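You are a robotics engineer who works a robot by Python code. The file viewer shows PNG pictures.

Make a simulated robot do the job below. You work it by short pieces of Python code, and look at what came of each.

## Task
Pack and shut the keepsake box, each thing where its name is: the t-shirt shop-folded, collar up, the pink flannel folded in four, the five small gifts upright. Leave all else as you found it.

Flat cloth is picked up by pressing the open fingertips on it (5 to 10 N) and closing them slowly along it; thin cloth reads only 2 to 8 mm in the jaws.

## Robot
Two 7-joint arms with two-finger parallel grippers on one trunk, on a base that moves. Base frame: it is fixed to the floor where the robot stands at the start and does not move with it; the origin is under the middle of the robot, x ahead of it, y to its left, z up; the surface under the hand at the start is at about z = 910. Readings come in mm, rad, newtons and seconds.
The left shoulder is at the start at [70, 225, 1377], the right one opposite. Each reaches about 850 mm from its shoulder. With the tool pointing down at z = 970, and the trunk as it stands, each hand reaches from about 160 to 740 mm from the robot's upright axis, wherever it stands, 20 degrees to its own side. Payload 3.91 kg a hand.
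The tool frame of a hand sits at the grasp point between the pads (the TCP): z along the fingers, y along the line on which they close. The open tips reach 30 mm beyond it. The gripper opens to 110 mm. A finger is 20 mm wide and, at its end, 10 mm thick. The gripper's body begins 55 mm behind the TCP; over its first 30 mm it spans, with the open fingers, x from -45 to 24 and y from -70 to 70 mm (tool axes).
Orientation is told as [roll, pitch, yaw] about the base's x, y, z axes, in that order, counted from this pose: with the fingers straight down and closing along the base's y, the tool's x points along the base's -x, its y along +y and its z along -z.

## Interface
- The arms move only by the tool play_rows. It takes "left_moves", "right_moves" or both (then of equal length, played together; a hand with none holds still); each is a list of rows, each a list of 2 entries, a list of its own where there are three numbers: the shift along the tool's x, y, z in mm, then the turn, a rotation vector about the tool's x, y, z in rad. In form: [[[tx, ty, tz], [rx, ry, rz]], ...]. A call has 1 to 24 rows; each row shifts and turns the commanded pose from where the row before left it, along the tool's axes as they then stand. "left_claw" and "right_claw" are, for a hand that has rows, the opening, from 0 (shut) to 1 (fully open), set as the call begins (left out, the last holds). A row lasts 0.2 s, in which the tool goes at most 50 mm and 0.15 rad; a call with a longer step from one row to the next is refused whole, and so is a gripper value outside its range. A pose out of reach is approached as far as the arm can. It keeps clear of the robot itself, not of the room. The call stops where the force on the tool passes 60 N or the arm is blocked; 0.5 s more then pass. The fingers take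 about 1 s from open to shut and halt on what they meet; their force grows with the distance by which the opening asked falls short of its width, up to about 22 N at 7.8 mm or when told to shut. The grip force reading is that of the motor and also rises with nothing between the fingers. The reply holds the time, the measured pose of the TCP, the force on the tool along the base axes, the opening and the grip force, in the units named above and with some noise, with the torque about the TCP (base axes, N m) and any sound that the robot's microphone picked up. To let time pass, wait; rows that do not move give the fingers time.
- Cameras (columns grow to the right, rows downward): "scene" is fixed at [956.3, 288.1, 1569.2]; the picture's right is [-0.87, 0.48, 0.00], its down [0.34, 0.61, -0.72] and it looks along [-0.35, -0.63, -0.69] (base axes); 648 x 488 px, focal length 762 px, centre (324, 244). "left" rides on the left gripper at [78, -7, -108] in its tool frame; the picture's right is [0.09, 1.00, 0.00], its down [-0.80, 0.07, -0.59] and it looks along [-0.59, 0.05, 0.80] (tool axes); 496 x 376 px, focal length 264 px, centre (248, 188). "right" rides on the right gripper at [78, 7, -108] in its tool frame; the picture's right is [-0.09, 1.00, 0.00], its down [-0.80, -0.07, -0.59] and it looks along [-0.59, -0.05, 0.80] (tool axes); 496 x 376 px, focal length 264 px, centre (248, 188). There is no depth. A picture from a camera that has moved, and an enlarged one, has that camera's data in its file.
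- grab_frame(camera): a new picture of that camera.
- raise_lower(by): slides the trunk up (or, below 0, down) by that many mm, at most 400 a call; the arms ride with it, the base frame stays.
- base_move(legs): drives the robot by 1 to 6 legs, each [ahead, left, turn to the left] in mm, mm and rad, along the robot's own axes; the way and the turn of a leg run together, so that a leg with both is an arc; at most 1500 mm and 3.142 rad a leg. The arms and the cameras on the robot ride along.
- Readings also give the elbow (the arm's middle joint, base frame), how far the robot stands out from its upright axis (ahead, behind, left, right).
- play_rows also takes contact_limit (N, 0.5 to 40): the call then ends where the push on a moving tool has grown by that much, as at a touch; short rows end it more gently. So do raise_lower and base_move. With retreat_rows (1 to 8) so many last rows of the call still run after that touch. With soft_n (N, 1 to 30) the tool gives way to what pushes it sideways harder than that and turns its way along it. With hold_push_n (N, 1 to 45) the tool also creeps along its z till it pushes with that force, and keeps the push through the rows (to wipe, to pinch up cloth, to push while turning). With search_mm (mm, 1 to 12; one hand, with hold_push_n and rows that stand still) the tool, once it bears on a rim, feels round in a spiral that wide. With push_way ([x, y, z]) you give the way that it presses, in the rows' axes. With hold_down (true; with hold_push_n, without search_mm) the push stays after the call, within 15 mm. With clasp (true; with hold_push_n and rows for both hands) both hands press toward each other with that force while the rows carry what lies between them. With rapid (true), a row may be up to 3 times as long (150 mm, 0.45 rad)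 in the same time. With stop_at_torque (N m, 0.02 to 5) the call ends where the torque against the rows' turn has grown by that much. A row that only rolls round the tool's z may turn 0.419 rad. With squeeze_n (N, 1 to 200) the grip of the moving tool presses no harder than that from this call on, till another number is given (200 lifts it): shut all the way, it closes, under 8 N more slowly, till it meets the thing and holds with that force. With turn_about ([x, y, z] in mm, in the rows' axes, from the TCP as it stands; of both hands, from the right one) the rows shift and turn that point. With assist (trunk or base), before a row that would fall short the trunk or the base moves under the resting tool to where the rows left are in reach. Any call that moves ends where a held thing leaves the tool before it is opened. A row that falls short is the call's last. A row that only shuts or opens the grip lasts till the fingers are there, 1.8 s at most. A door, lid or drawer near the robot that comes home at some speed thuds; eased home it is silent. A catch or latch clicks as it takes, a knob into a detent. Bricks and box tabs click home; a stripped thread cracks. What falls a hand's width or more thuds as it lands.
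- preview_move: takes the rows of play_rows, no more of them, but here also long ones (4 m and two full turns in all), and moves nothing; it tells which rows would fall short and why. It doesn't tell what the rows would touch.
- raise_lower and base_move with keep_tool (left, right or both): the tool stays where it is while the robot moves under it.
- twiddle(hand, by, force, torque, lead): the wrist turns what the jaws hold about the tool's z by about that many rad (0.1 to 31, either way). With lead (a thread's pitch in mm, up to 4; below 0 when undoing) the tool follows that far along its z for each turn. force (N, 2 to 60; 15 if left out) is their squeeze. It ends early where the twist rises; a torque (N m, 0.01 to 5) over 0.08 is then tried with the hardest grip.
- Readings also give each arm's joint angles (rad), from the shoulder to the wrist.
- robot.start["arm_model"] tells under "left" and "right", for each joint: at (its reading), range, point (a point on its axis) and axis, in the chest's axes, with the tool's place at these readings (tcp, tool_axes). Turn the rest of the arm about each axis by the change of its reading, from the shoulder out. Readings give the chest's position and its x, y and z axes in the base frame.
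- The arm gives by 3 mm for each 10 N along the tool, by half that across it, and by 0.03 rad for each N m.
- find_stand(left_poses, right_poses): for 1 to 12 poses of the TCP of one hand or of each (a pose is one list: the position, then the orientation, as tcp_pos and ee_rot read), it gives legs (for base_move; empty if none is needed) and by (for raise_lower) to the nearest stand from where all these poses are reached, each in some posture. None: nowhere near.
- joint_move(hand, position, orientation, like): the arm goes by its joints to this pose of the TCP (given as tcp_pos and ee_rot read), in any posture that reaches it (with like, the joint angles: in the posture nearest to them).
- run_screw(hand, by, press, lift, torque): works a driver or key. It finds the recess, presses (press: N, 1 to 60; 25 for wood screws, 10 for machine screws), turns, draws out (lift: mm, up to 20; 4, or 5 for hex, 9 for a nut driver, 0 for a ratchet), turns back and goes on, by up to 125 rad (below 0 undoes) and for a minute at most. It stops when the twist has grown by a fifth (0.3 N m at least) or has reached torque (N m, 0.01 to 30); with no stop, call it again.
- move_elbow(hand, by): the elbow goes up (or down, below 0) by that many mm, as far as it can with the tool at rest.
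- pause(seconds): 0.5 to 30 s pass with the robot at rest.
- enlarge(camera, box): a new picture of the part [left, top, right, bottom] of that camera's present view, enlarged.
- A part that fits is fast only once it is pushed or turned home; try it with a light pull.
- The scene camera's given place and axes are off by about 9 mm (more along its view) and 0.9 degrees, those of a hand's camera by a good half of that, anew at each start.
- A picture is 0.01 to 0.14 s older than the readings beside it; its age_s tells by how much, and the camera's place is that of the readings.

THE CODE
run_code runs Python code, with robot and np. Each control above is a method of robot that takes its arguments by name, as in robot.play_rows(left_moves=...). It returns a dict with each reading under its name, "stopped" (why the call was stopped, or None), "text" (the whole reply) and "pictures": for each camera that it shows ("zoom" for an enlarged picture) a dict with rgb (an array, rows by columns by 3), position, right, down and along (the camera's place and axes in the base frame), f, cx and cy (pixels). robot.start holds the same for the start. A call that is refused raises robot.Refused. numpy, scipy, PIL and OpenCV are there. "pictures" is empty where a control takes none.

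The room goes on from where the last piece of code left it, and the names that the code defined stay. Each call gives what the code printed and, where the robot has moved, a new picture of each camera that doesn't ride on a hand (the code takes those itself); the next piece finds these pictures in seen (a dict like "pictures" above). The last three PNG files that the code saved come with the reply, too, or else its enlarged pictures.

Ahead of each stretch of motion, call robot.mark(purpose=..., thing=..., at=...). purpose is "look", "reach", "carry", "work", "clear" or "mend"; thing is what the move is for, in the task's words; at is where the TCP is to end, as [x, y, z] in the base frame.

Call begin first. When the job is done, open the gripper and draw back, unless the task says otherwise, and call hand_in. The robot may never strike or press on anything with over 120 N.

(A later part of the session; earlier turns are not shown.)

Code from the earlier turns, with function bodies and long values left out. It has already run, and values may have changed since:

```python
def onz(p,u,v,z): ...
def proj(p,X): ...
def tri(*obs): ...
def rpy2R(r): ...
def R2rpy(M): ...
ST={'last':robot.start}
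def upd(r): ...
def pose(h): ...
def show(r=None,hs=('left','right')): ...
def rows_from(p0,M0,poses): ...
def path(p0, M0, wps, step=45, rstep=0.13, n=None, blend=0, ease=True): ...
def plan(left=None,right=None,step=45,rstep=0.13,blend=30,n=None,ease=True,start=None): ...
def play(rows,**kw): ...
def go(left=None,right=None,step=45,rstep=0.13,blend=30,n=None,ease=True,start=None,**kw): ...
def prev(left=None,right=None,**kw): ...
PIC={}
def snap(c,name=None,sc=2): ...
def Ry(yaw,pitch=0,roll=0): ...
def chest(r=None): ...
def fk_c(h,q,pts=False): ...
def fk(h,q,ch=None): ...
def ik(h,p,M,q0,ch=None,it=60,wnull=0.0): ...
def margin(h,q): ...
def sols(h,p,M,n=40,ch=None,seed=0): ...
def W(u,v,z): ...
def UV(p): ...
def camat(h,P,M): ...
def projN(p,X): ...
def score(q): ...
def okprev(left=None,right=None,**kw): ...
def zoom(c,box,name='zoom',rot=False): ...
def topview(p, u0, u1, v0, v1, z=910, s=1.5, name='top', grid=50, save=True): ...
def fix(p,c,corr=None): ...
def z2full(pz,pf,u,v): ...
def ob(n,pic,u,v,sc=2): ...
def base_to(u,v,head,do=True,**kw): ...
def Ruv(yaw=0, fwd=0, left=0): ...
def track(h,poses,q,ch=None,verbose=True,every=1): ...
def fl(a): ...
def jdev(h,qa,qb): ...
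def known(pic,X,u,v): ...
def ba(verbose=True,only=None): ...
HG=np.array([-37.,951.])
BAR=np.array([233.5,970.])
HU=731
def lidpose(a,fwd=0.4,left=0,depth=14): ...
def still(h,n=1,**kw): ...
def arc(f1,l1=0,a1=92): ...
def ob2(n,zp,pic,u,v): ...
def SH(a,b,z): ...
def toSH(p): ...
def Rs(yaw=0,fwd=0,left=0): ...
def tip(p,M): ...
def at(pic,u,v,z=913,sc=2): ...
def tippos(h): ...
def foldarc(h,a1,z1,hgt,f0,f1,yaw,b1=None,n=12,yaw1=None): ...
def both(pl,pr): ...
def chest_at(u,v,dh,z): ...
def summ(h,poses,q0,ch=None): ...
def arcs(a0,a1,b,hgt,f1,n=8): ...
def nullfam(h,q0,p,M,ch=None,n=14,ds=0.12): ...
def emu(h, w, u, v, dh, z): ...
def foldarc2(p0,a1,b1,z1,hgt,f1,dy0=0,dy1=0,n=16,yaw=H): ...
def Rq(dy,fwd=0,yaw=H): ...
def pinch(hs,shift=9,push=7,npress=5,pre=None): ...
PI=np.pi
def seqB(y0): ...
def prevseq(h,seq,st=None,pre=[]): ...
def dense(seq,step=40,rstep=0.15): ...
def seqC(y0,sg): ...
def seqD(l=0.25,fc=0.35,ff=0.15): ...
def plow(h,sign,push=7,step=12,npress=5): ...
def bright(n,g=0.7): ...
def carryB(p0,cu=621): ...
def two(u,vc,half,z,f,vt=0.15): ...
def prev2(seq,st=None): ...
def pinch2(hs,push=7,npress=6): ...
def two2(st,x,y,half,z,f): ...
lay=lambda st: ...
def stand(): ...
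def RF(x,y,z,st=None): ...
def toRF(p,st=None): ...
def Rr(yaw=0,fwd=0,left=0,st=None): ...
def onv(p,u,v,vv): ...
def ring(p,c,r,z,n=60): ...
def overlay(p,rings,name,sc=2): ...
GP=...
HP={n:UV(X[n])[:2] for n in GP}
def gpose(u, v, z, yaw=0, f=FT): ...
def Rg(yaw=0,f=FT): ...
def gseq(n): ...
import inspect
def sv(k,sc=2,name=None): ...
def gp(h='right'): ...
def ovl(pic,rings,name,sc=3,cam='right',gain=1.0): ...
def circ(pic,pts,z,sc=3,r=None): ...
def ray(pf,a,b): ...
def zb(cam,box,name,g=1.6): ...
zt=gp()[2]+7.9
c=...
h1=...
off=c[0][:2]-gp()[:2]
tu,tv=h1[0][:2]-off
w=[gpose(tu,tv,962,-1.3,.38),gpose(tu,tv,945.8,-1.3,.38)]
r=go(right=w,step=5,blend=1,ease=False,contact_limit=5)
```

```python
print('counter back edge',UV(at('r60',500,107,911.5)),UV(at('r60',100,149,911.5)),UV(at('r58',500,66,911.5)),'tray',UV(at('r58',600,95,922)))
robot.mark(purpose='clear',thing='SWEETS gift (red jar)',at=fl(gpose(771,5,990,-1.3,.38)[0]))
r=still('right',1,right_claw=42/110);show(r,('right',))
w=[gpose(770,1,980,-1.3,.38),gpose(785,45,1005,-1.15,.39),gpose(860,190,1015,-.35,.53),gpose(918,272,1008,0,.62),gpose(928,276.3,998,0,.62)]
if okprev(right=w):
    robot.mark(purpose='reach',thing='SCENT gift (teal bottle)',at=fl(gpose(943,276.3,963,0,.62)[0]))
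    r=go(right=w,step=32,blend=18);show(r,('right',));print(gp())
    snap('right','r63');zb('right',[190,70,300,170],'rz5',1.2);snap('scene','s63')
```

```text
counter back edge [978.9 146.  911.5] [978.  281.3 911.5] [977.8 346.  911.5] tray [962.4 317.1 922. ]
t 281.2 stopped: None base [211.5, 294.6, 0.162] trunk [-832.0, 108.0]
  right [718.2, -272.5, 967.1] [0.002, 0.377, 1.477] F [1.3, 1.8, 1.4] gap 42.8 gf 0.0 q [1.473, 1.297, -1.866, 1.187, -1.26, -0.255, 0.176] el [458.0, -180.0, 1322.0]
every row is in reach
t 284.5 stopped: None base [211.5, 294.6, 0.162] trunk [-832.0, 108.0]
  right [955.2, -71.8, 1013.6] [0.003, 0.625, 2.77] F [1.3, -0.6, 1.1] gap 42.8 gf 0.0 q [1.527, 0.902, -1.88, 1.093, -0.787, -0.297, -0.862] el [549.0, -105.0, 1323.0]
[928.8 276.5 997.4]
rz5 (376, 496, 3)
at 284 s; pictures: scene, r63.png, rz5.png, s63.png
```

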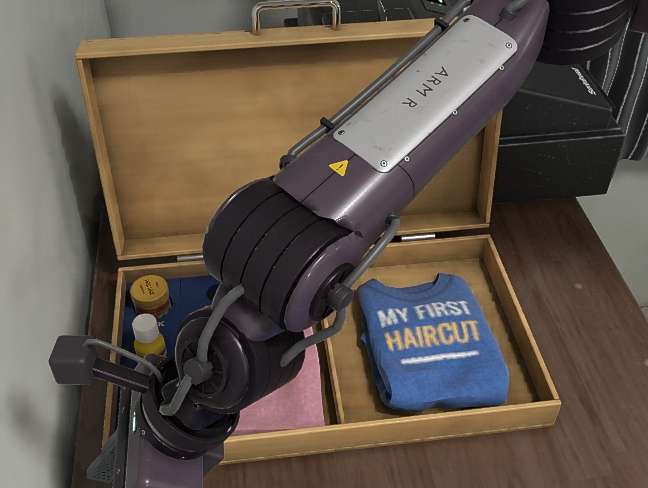

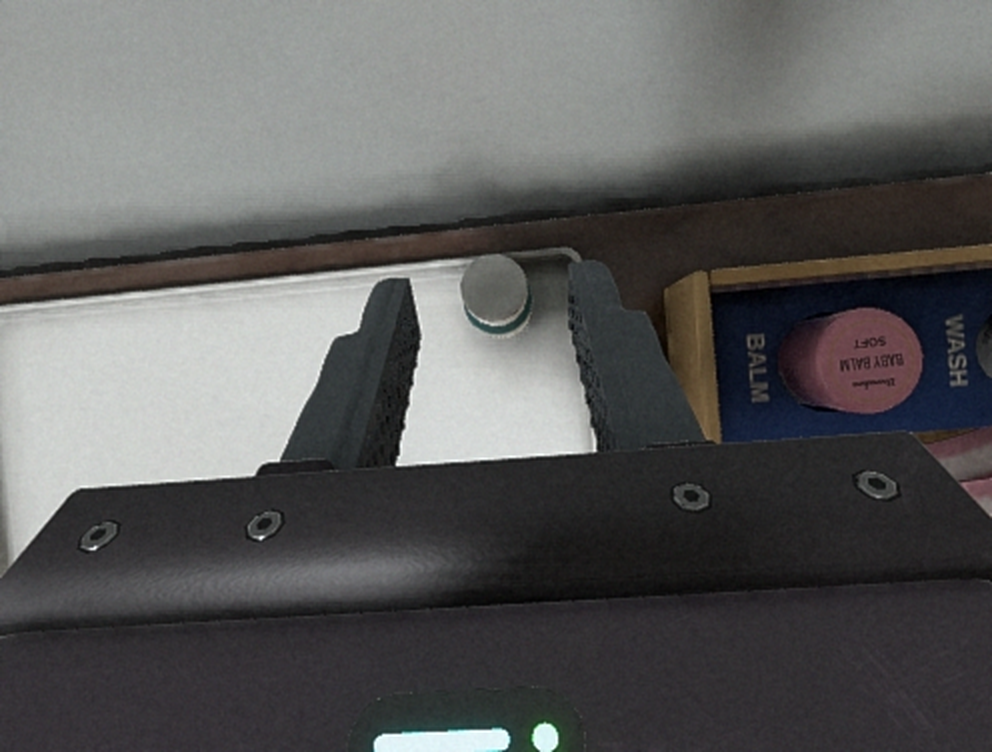

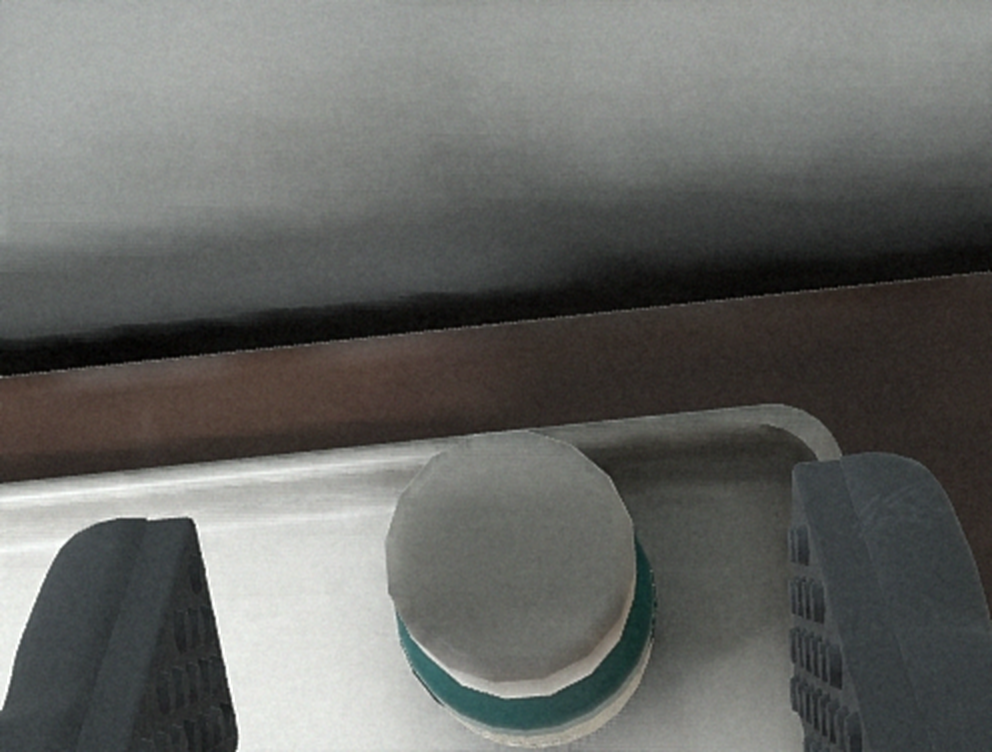

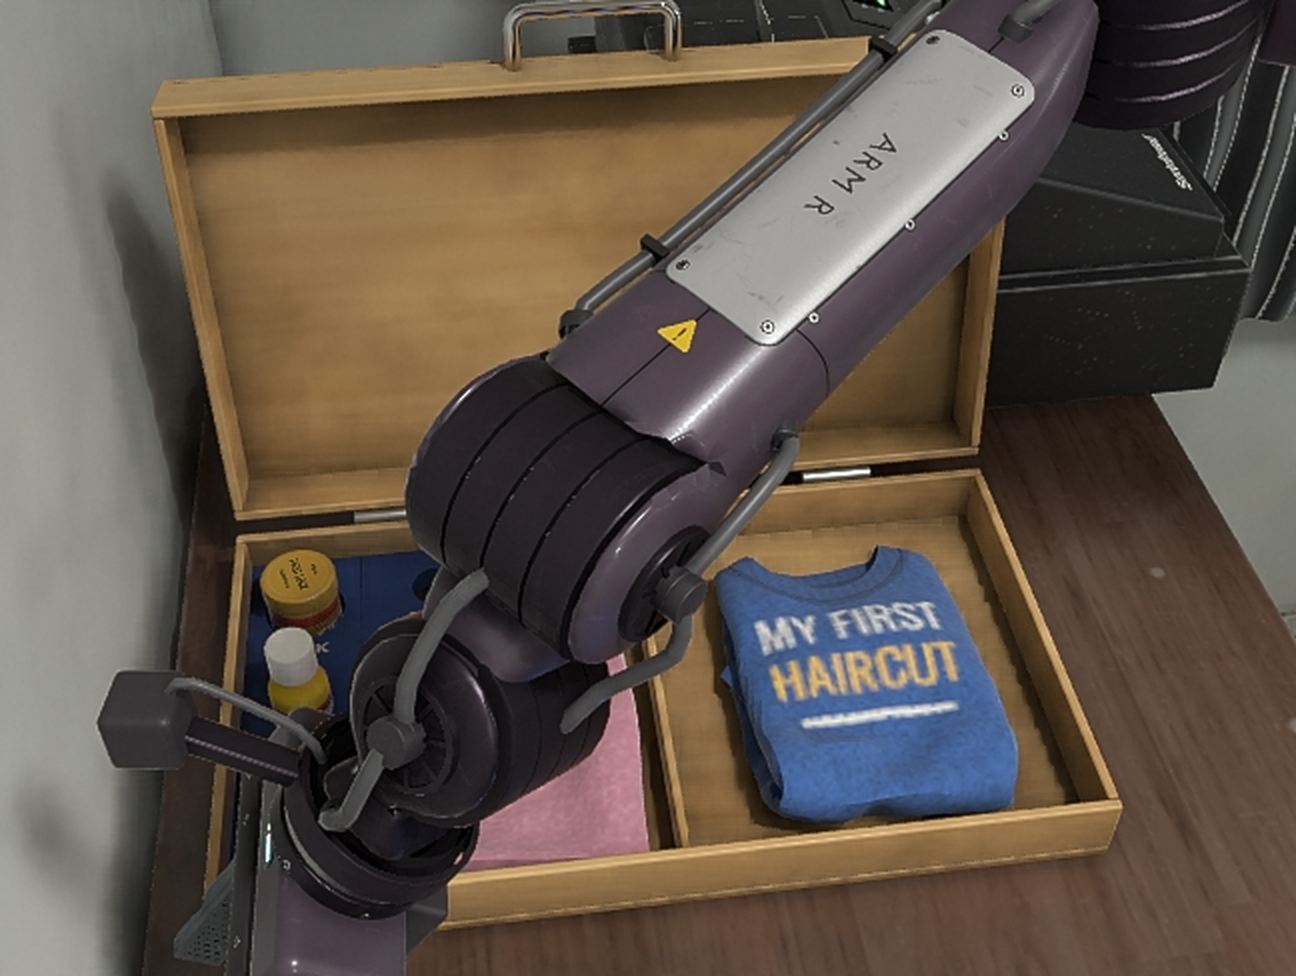

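```python
c=circ('rz5',[(386,560),(400,495),(440,452),(495,432),(545,438),(595,465),(630,515),(636,570),(620,635),(580,670),(520,682),(460,668),(410,625)],971.5,sc=2);print(c)
u,v=c[0][:2]
for yaw in (0,-0.8,-1.0,-1.2):
    print(yaw,prevseq('right',[gpose(u,v,963,0,.62),gpose(935,v-5,1025,0,.62),gpose(850,90,1020,yaw*.8,.62),gpose(838,40,1000,yaw,.62),gpose(836.5,1,990,yaw,.62),gpose(836.5,1,963,yaw,.62)]))
    track('right',[gpose(850,90,1020,yaw*.8,.62),gpose(838,40,1000,yaw,.62),gpose(836.5,1,963,yaw,.62)],np.array(ST['last']['right_joint angles']))
w=[gpose(u-5,v-0.8,980,0,.62),gpose(u,v-0.8,962,0,.62)]
if okprev(right=w):
    r=go(right=w,step=20,blend=8);show(r,('right',));print(gp())
    if not r['stopped']:
        r=still('right',1,right_claw=0);show(r,('right',));print(gp())
        zb('right',[190,110,300,210],'rz5',1.3)
```

```text
(array([943. , 277.1,  10.8]), np.float64(0.53))
0 every row is in reach
[ 838.4   90.  1036.3] [1.64, 1.51, -1.92, 1.51, -0.74, -0.28, -1.12] m 0.64 e 0.3 el [ 445.7  -47.5 1333.7]
[ 826.4   40.  1016.3] [1.61, 1.6, -1.96, 1.48, -0.65, -0.21, -1.21] m 0.61 e 0.1 el [ 423.9  -62.6 1330.8]
[824.9   1.  979.3] [1.54, 1.59, -2.04, 1.38, -0.49, -0.12, -1.24] m 0.53 e 0.1 el [ 426.   -61.2 1328.6]
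-0.8 every row is in reach
[ 840.7   96.9 1036.3] [1.56, 1.24, -1.82, 1.35, -1.13, -0.54, -0.33] m 0.33 e 0.1 el [ 503.1   10.  1332.5]
[ 829.9   48.3 1016.3] [1.52, 1.27, -1.83, 1.29, -1.13, -0.54, -0.24] m 0.34 e 0.1 el [ 497.3    2.8 1327.6]
[828.4   9.3 979.3] [1.44, 1.3, -1.88, 1.23, -0.97, -0.49, -0.32] m 0.5 e 0.1 el [ 490.3   -5.  1319.7]
-1.0 every row is in reach
[ 841.9   98.3 1036.3] [1.53, 1.15, -1.77, 1.25, -1.25, -0.55, -0.16] m 0.22 e 0.0 el [ 518.5   32.4 1328.9]
[ 831.7   49.8 1016.3] [1.48, 1.16, -1.78, 1.14, -1.27, -0.53, -0.04] m 0.2 e 0.1 el [ 517.3   31.2 1321.9]
[830.2  10.8 979.3] [1.41, 1.19, -1.82, 1.09, -1.11, -0.49, -0.12] m 0.35 e 0.1 el [ 510.2   21.7 1311.9]
-1.2 every row is in reach
[ 843.3   99.5 1036.3] [1.51, 1.06, -1.74, 1.11, -1.35, -0.55, -0.02] m 0.12 e 0.0 el [ 532.3   57.5 1324.5]
[ 833.8   50.8 1016.3] [1.45, 1.03, -1.74, 0.94, -1.38, -0.51, 0.11] m 0.09 e 0.2 el [ 535.    64.4 1314.7]
[832.3  11.8 979.3] [1.37, 1.06, -1.77, 0.89, -1.24, -0.47, 0.03] m 0.23 e 0.1 el [ 528.6   54.3 1301.9]
every row is in reach
t 285.5 stopped: None base [211.5, 294.6, 0.162] trunk [-832.0, 108.0]
  right [968.4, -77.3, 978.3] [0.0, 0.62, 2.777] F [-0.2, 0.3, 0.5] gap 42.8 gf 0.1 q [1.443, 0.82, -1.887, 0.932, -0.702, -0.232, -0.901] el [562.0, -85.0, 1304.0]
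[943.  276.3 962. ]
t 286.5 stopped: None base [211.5, 294.6, 0.162] trunk [-832.0, 108.0]
  right [968.0, -77.1, 978.6] [-0.002, 0.616, 2.775] F [0.6, -0.4, -0.2] gap 24.0 gf 21.8 q [1.443, 0.82, -1.885, 0.934, -0.705, -0.229, -0.901] el [562.0, -85.0, 1304.0]
[942.5 276.4 962.3]
rz5 (376, 496, 3)
at 287 s; pictures: scene, rz5.png
```

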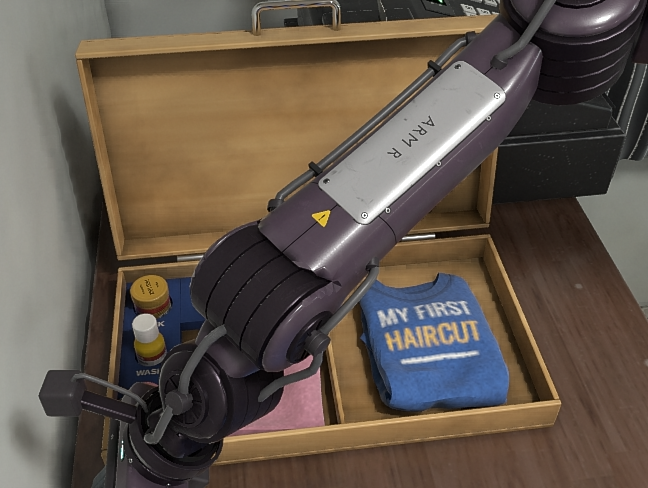

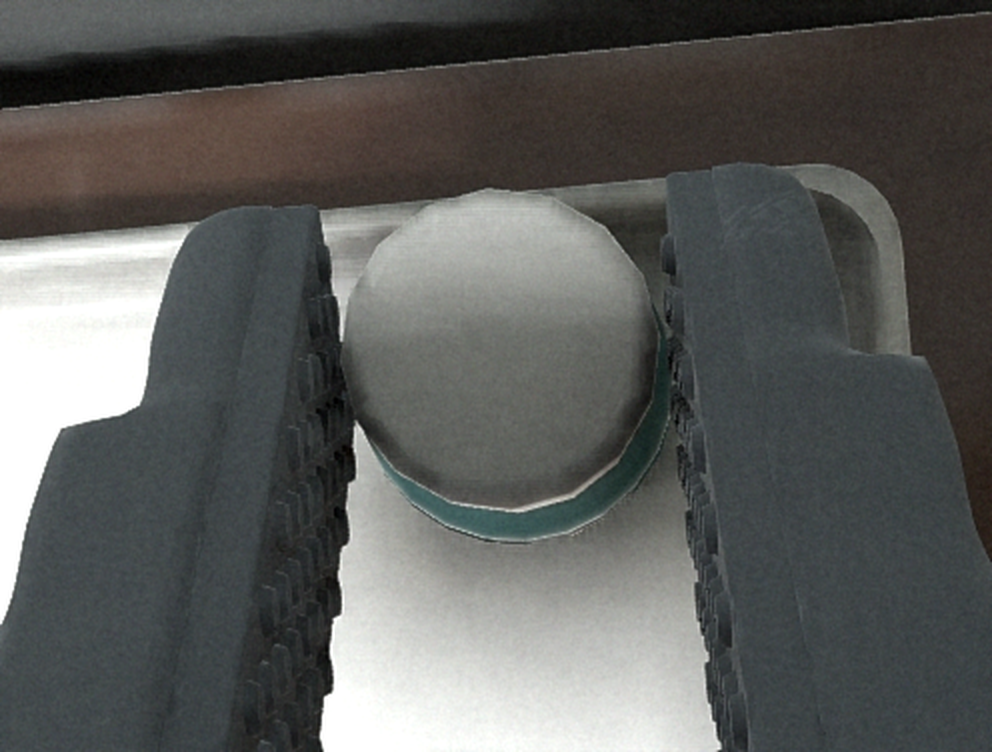

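```python
w=[gpose(942.5,276.4,990,0,.62),gpose(925,255,1022,-0.1,.62),gpose(855,130,1020,-0.8,.62),gpose(836.5,36,995,-1.1,.62)]
print(prevseq('right',w+[gpose(836.5,1,985,-1.1,.62),gpose(836.5,1,962,-1.1,.62)]))
if okprev(right=w):
    robot.mark(purpose='carry',thing='SCENT gift (teal bottle)',at=fl(gpose(836.5,1,964,-1.1,.62)[0]))
    r=go(right=w,step=30,blend=20);show(r,('right',));print(gp())
    snap('right','r64');zb('right',[190,80,350,200],'rz6',1.4);zoom('scene',[165,240,275,350],'sz4')
```

```text
every row is in reach
every row is in reach
t 289.4 stopped: None base [211.5, 294.6, 0.162] trunk [-832.0, 108.0]
  right [792.2, -255.6, 1011.7] [-0.005, 0.627, 1.67] F [2.7, 0.2, 0.7] gap 24.0 gf 22.0 q [1.511, 1.119, -1.834, 1.103, -1.311, -0.51, 0.073] el [504.0, -150.0, 1323.0]
[836.5  36.1 995.5]
rz6 (376, 496, 3)
sz4 (488, 648, 3)
at 289 s; pictures: scene, r64.png, rz6.png, sz4.png
```

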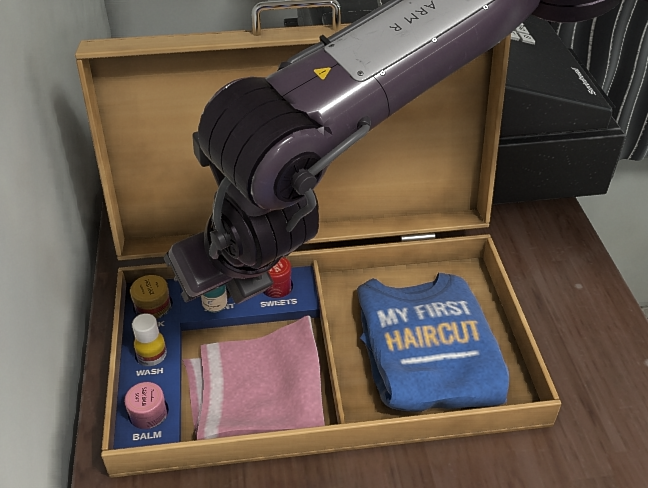

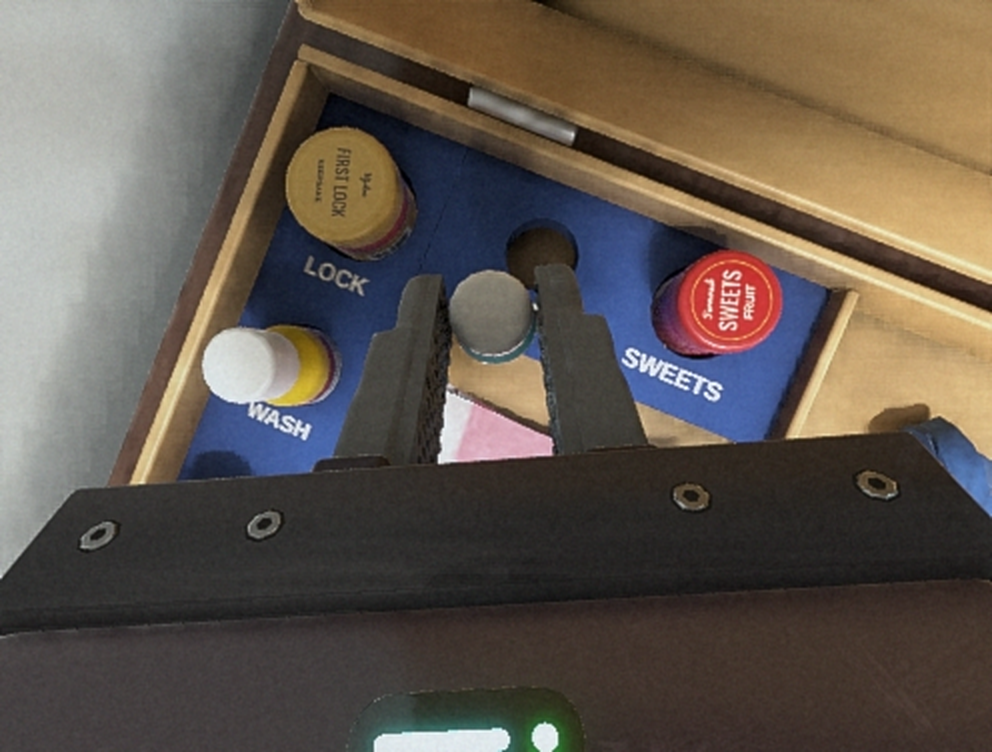

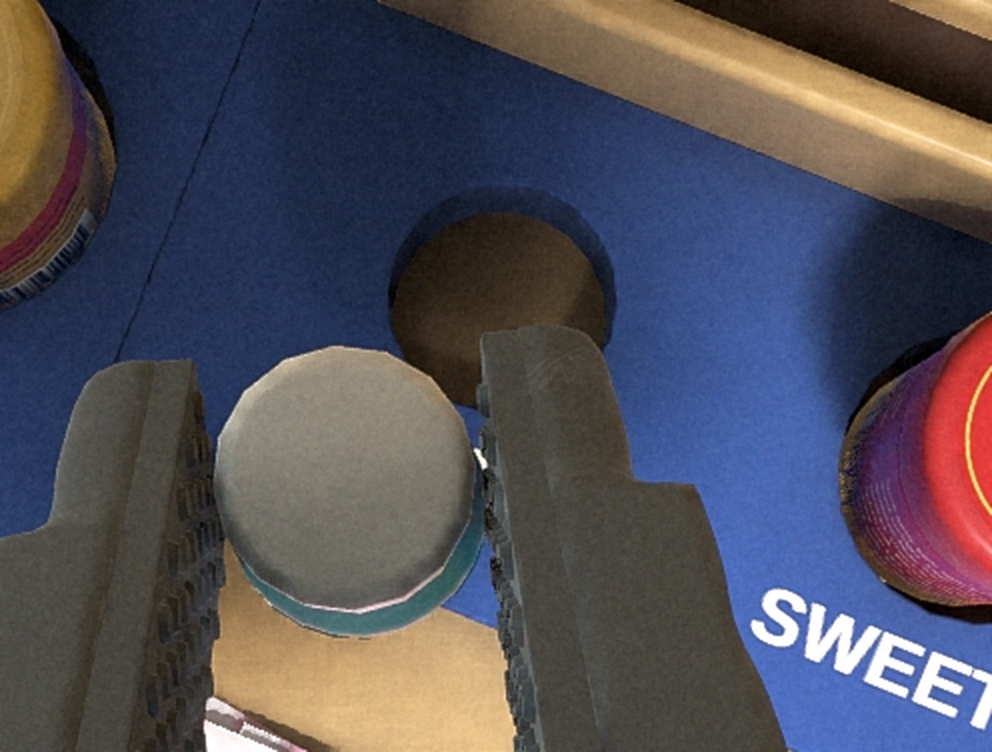

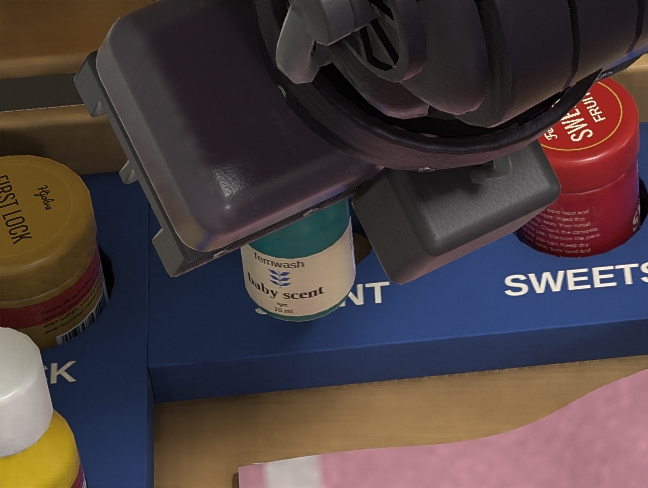

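```python
h1=circ('rz6',[(389,300),(400,250),(435,207),(490,186),(545,193),(590,225),(615,285),(610,335),(405,362),(470,405)],928.5,sc=2)
zt=gp()[2]+9.2
c=circ('rz6',[(215,480),(222,425),(250,382),(295,354),(340,346),(388,352),(432,380),(462,422),(474,480),(462,535),(430,578),(345,606),(285,594),(240,555)],zt,sc=2);print(h1,c,gp())
off=c[0][:2]-gp()[:2];tu,tv=h1[0][:2]-off;print(off,tu,tv)
w=[gpose(tu,tv,990,-1.1,.62),gpose(tu,tv,981.5,-1.1,.62)]
if okprev(right=w):
    r=go(right=w,step=18,blend=6);show(r,('right',));print(gp())
    zoom('scene',[165,240,275,350],'sz4');zb('right',[190,80,350,200],'rz7',1.5)
```

```text
(array([836.2,   1. ,  14.5]), np.float64(0.28)) (array([838.5,  35.3,  10.8]), np.float64(0.21)) [836.5  36.1 995.5]
[ 2.  -0.8] 834.1875750360963 1.775109654000481
every row is in reach
t 290.7 stopped: None base [211.5, 294.6, 0.162] trunk [-832.0, 108.0]
  right [777.9, -286.8, 997.5] [0.002, 0.621, 1.676] F [3.1, -0.4, 0.2] gap 24.0 gf 21.6 q [1.478, 1.173, -1.843, 1.084, -1.232, -0.492, -0.003] el [490.0, -160.0, 1319.0]
[834.3   1.9 981.2]
sz4 (488, 648, 3)
rz7 (376, 496, 3)
at 291 s; pictures: scene, sz4.png, rz7.png
```

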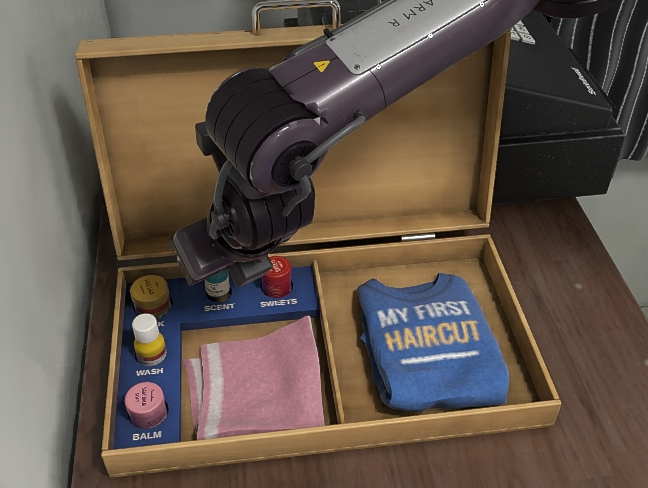

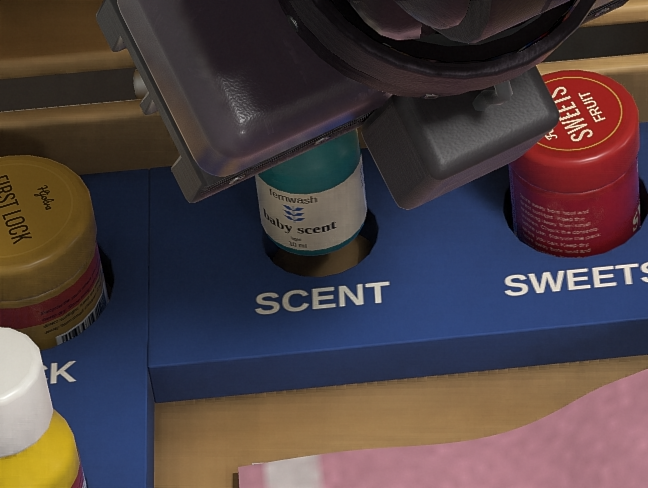

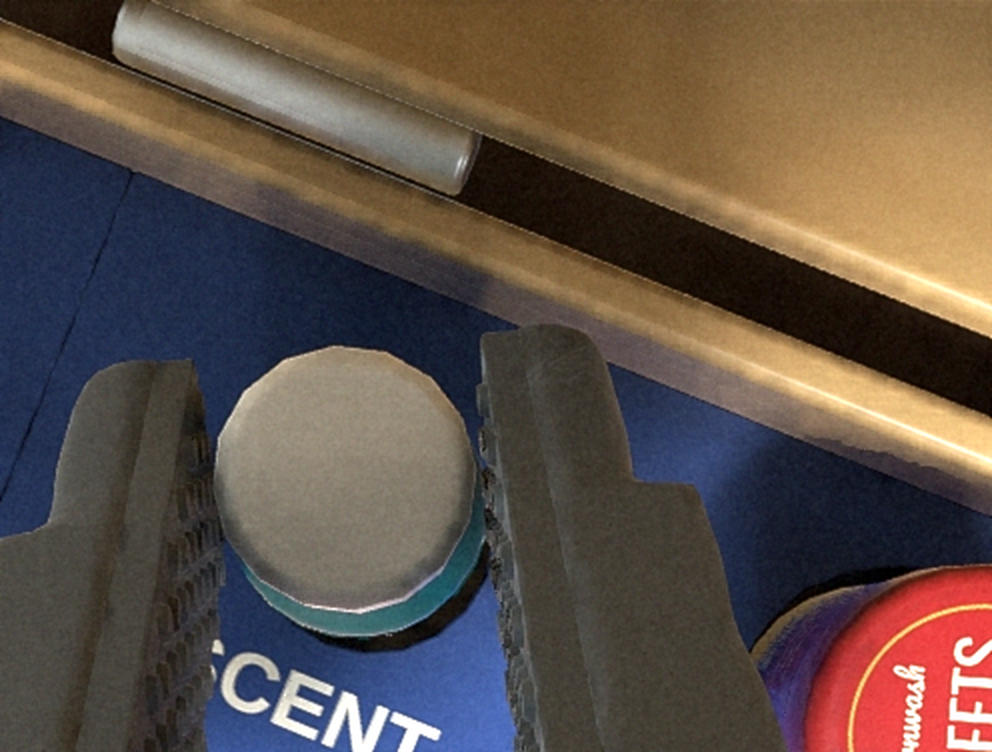

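```python
tu=833.3;tv=2.1
w=[gpose(tu,tv,978,-1.1,.62),gpose(tu,tv,960.5,-1.1,.62)]
r=go(right=w,step=5,blend=1,ease=False,contact_limit=5);show(r,('right',));print(gp())
zoom('scene',[165,240,275,350],'sz4');zb('right',[190,80,350,200],'rz7',1.5)
```

```text
STOP stopped in row 5 (right hand): the force on the tool changed by as much as was asked; the commanded pose now lies on the row's line, as far along as the tool got
t 292.4 stopped: stopped in row 5 (right hand): the force on the tool changed by as much as was asked; the commanded pose now lies on the row's line, as far along as the tool got base [211.5, 294.6, 0.162] trunk [-832.0, 108.0]
  right [776.9, -286.5, 980.3] [0.002, 0.621, 1.676] F [0.9, -1.3, -0.8] gap 24.0 gf 21.9 q [1.436, 1.155, -1.847, 1.063, -1.192, -0.482, 0.002] el [493.0, -157.0, 1313.0]
[833.2   1.8 964. ]
sz4 (488, 648, 3)
rz7 (376, 496, 3)
at 292 s; pictures: scene, sz4.png, rz7.png
```

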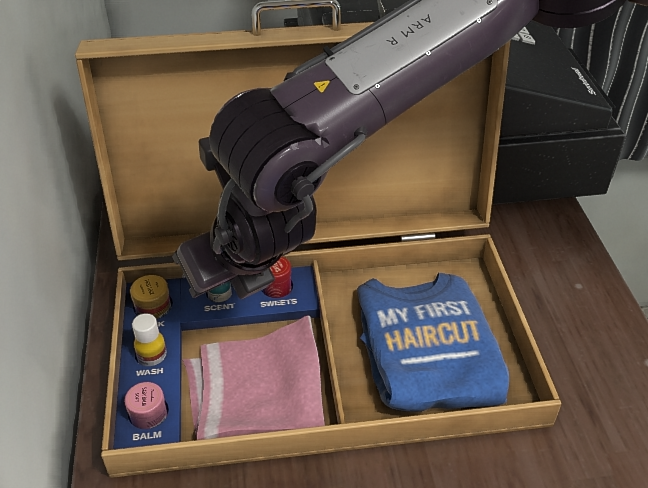

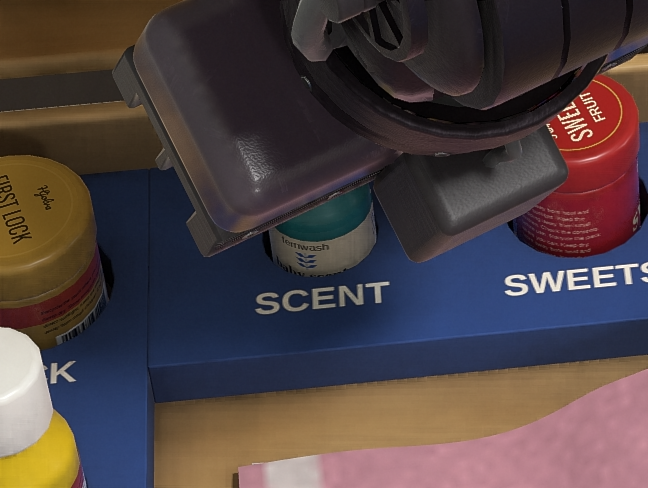

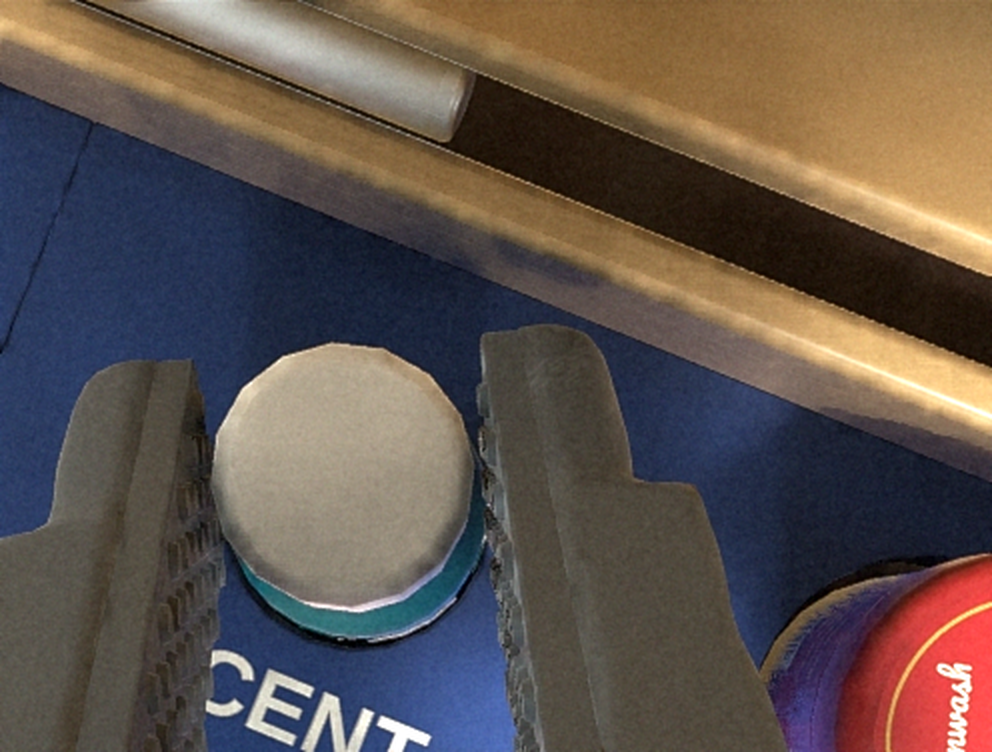

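```python
for z in (949,951,953): print(z,'hinge',UV(at('r64',471,96,z)),UV(at('r64',574,135,z)),UV(at('rz7',462,105,z)),UV(at('r56',899,360,z)),UV(at('r56',899,430,z)))
print(HG,BAR,HU)
def lp(a,f=0.55,left=0,depth=14,roll=PI,hu=None):
    d=BAR-HG;b=HG+np.array([[np.cos(a),-np.sin(a)],[np.sin(a),np.cos(a)]])@d
    M=Ruv(roll,f,left);return W(hu or HU,b[0],b[1])-M[:,2]*(30-depth),M
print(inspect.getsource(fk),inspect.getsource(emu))
q0=np.array(ST['last']['right_joint angles'])
for f0 in (0.55,0.75,0.9):
    P,M=lp(np.radians(101),f0)
    seq=[gpose(835,10,1010,-1.1,.62),gpose(790,30,1150,-.6,f0),(P+W(0,60,45)-W(0,0,0),M),(P+[0,0,35],M)]+[lp(np.radians(a),0.5+(f0-.5)*min(1,a/70)) for a in (101,85,70,55,40,25,12,0)]
    print('f0',f0,prevseq('right',seq));track('right',seq,q0)
```

```text
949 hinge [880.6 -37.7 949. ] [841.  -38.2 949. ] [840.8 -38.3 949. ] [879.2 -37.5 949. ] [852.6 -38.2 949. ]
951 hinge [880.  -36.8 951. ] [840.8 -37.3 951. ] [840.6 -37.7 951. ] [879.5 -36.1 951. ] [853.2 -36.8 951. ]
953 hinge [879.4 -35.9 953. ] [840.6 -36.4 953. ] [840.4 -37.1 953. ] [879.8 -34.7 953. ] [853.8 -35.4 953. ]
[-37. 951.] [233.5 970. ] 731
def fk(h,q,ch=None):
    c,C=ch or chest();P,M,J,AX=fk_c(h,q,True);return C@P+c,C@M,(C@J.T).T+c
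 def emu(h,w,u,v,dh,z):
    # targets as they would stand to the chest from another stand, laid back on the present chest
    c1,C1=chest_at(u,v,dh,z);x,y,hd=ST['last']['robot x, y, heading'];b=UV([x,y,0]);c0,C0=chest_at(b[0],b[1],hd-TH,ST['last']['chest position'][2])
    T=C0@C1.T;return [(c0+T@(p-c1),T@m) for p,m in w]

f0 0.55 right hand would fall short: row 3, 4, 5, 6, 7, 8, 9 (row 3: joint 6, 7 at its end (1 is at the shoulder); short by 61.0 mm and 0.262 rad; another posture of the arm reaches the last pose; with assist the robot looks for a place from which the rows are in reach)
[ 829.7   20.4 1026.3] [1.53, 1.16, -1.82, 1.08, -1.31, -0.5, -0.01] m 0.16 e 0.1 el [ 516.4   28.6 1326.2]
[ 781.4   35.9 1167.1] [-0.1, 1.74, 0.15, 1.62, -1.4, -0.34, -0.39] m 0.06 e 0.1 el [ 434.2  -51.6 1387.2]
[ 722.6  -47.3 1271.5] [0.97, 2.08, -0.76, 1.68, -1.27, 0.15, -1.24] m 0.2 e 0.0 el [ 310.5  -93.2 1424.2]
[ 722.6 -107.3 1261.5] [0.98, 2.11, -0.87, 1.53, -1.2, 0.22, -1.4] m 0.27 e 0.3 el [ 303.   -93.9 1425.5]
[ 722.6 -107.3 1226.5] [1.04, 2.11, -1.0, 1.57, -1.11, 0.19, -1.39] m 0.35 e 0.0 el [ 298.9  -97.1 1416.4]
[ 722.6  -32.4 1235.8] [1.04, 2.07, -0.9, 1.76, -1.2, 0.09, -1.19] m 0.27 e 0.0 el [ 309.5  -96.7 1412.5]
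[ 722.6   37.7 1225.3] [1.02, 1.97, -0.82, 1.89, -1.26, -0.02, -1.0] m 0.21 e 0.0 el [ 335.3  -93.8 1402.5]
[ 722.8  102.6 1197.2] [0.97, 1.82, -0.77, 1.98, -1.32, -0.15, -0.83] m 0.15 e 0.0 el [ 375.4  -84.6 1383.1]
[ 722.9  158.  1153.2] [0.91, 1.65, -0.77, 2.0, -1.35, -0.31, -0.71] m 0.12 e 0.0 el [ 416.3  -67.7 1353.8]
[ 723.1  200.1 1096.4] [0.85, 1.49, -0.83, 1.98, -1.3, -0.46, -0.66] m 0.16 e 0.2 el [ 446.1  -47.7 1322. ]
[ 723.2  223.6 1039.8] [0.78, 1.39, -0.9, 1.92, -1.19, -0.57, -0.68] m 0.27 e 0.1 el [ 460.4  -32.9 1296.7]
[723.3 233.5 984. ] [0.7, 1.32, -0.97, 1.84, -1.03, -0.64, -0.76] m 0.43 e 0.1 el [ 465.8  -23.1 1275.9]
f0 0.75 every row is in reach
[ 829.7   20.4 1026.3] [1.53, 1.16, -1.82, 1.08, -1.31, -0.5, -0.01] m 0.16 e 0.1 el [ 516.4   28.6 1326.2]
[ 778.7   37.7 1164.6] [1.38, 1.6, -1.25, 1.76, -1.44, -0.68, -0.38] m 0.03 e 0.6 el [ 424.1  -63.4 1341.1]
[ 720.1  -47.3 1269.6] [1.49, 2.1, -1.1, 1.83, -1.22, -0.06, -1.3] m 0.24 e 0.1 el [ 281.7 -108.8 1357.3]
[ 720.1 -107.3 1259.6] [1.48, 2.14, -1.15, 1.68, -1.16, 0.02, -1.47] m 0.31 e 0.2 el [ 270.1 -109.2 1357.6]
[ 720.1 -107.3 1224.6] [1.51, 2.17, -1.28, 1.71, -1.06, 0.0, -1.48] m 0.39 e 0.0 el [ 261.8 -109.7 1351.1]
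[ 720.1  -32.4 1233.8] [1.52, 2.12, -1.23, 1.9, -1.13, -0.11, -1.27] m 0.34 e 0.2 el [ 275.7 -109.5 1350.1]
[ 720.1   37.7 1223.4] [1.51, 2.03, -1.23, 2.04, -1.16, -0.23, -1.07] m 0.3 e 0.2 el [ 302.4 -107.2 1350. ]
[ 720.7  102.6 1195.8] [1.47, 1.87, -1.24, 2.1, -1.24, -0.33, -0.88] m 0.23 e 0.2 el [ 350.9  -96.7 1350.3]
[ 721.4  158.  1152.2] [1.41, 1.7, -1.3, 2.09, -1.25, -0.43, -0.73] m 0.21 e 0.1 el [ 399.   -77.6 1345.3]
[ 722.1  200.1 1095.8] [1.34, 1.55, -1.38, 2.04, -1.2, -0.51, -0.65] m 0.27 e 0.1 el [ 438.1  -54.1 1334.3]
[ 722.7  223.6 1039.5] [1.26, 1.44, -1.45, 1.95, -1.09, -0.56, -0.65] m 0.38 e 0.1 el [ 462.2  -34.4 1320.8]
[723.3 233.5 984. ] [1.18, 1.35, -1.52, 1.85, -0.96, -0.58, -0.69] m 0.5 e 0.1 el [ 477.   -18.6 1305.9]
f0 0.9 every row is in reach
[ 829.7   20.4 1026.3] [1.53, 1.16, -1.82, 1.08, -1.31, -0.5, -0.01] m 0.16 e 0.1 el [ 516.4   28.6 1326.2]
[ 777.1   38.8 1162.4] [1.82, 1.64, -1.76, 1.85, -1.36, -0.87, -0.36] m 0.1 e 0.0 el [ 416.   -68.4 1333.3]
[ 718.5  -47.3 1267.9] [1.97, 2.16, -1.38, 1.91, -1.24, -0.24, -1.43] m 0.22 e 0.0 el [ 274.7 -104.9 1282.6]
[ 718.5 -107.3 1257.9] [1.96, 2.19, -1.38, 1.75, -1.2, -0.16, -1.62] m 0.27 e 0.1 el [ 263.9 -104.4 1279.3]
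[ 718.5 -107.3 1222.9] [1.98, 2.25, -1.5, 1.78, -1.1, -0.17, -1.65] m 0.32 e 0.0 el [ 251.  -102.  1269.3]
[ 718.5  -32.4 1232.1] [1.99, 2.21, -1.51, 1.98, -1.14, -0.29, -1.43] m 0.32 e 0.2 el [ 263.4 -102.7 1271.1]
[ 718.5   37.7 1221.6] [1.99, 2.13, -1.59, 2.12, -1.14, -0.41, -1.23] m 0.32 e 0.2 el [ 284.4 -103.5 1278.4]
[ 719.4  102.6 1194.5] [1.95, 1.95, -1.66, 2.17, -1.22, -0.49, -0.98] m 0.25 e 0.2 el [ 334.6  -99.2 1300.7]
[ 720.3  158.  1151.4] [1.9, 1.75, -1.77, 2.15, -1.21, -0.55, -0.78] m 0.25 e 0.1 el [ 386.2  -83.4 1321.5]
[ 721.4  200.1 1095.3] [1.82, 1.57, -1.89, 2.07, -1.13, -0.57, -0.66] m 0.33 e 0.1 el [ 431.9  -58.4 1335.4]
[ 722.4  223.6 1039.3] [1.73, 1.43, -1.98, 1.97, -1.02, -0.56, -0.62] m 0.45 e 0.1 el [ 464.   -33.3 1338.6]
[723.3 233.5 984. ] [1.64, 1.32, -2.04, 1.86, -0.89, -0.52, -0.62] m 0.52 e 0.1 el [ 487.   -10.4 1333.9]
at 292 s; pictures: scene
```

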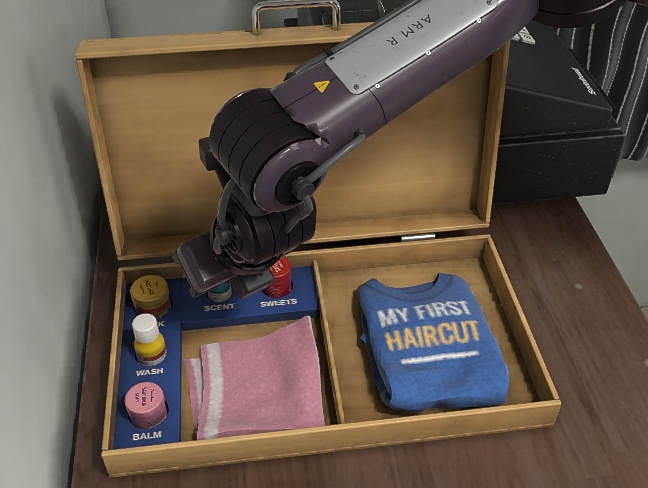

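```python
pts=np.array([W(262,-110,1351),W(430,-110,1350),W(590,-107,1370),W(731,-107,1213)])
for k,p in PIC.items():
    try:
        uv,w=projN(p,pts);h,wd=p['rgb'].shape[:2]
        ok=(w>0)&(uv[:,0]>0)&(uv[:,0]<wd)&(uv[:,1]>0)&(uv[:,1]<h)
        if ok[1:].sum()>=1 and k[0]!='s': print(k,ok,uv[ok].round().tolist())
    except Exception as e: pass
sv('R0');sv('r3')
print('front wall top',UV(at('r59',299,215,950)),UV(at('r59',320,400,950)),UV(at('r61',698,200,950)),UV(at('r61',752,200,950)))
```

```text
r7 [False False False  True] [[192.0, 163.0]]
r8 [False False False  True] [[192.0, 162.0]]
r9 [False False False  True] [[197.0, 180.0]]
r27 [False False False  True] [[81.0, 286.0]]
front wall top [944.8 206.3 950. ] [888.8 206.7 950. ] [889.7 219.6 950. ] [888.2 203.1 950. ]
at 292 s; pictures: v_R0.png, v_r3.png
```

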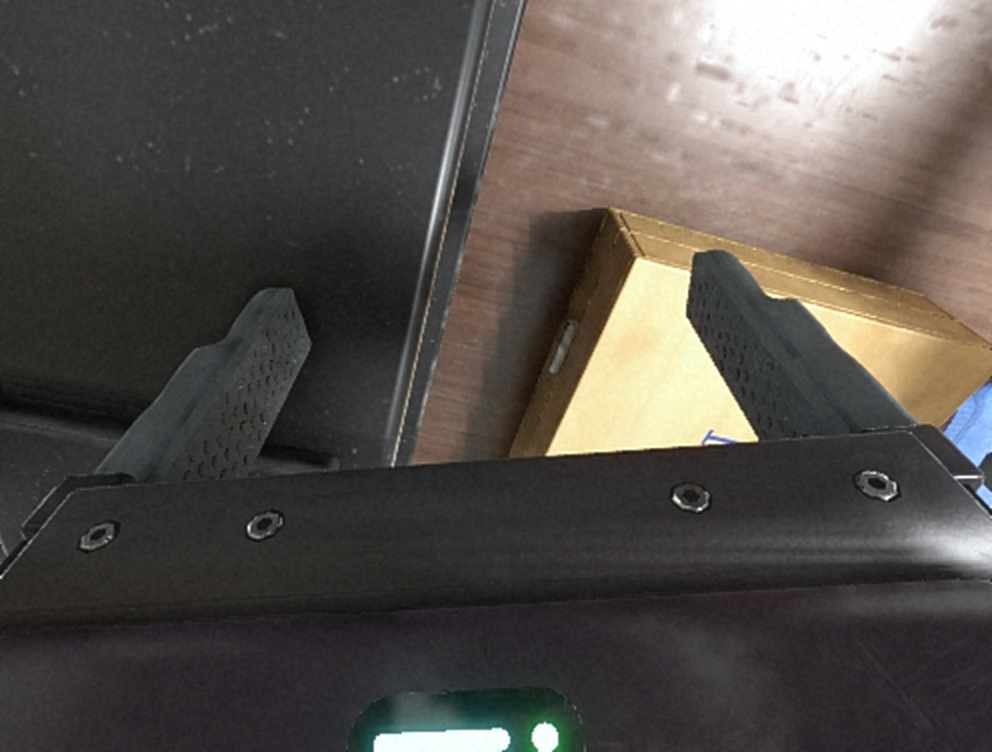

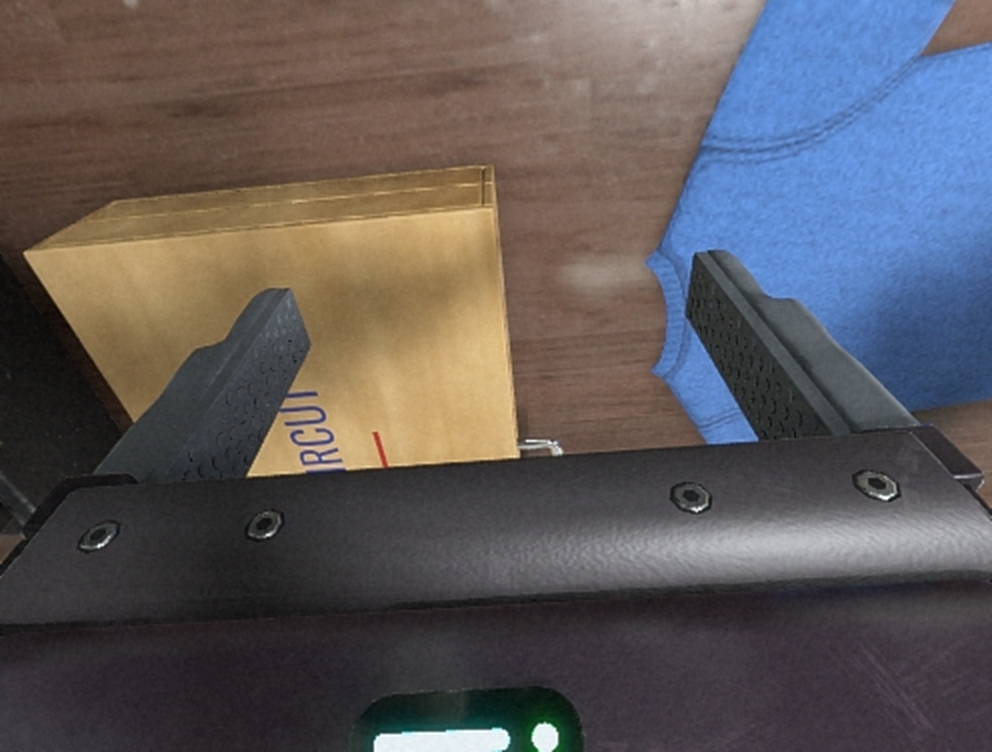

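```python
sv('r9');sv('r27');
print(UV(robot.start['right_tcp_pos']),UV(robot.start['right_elbow']))
```

```text
[ 500.6 -116.8 1139.9] [ 352.5 -338.9 1532. ]
at 292 s; pictures: v_r9.png, v_r27.png
```

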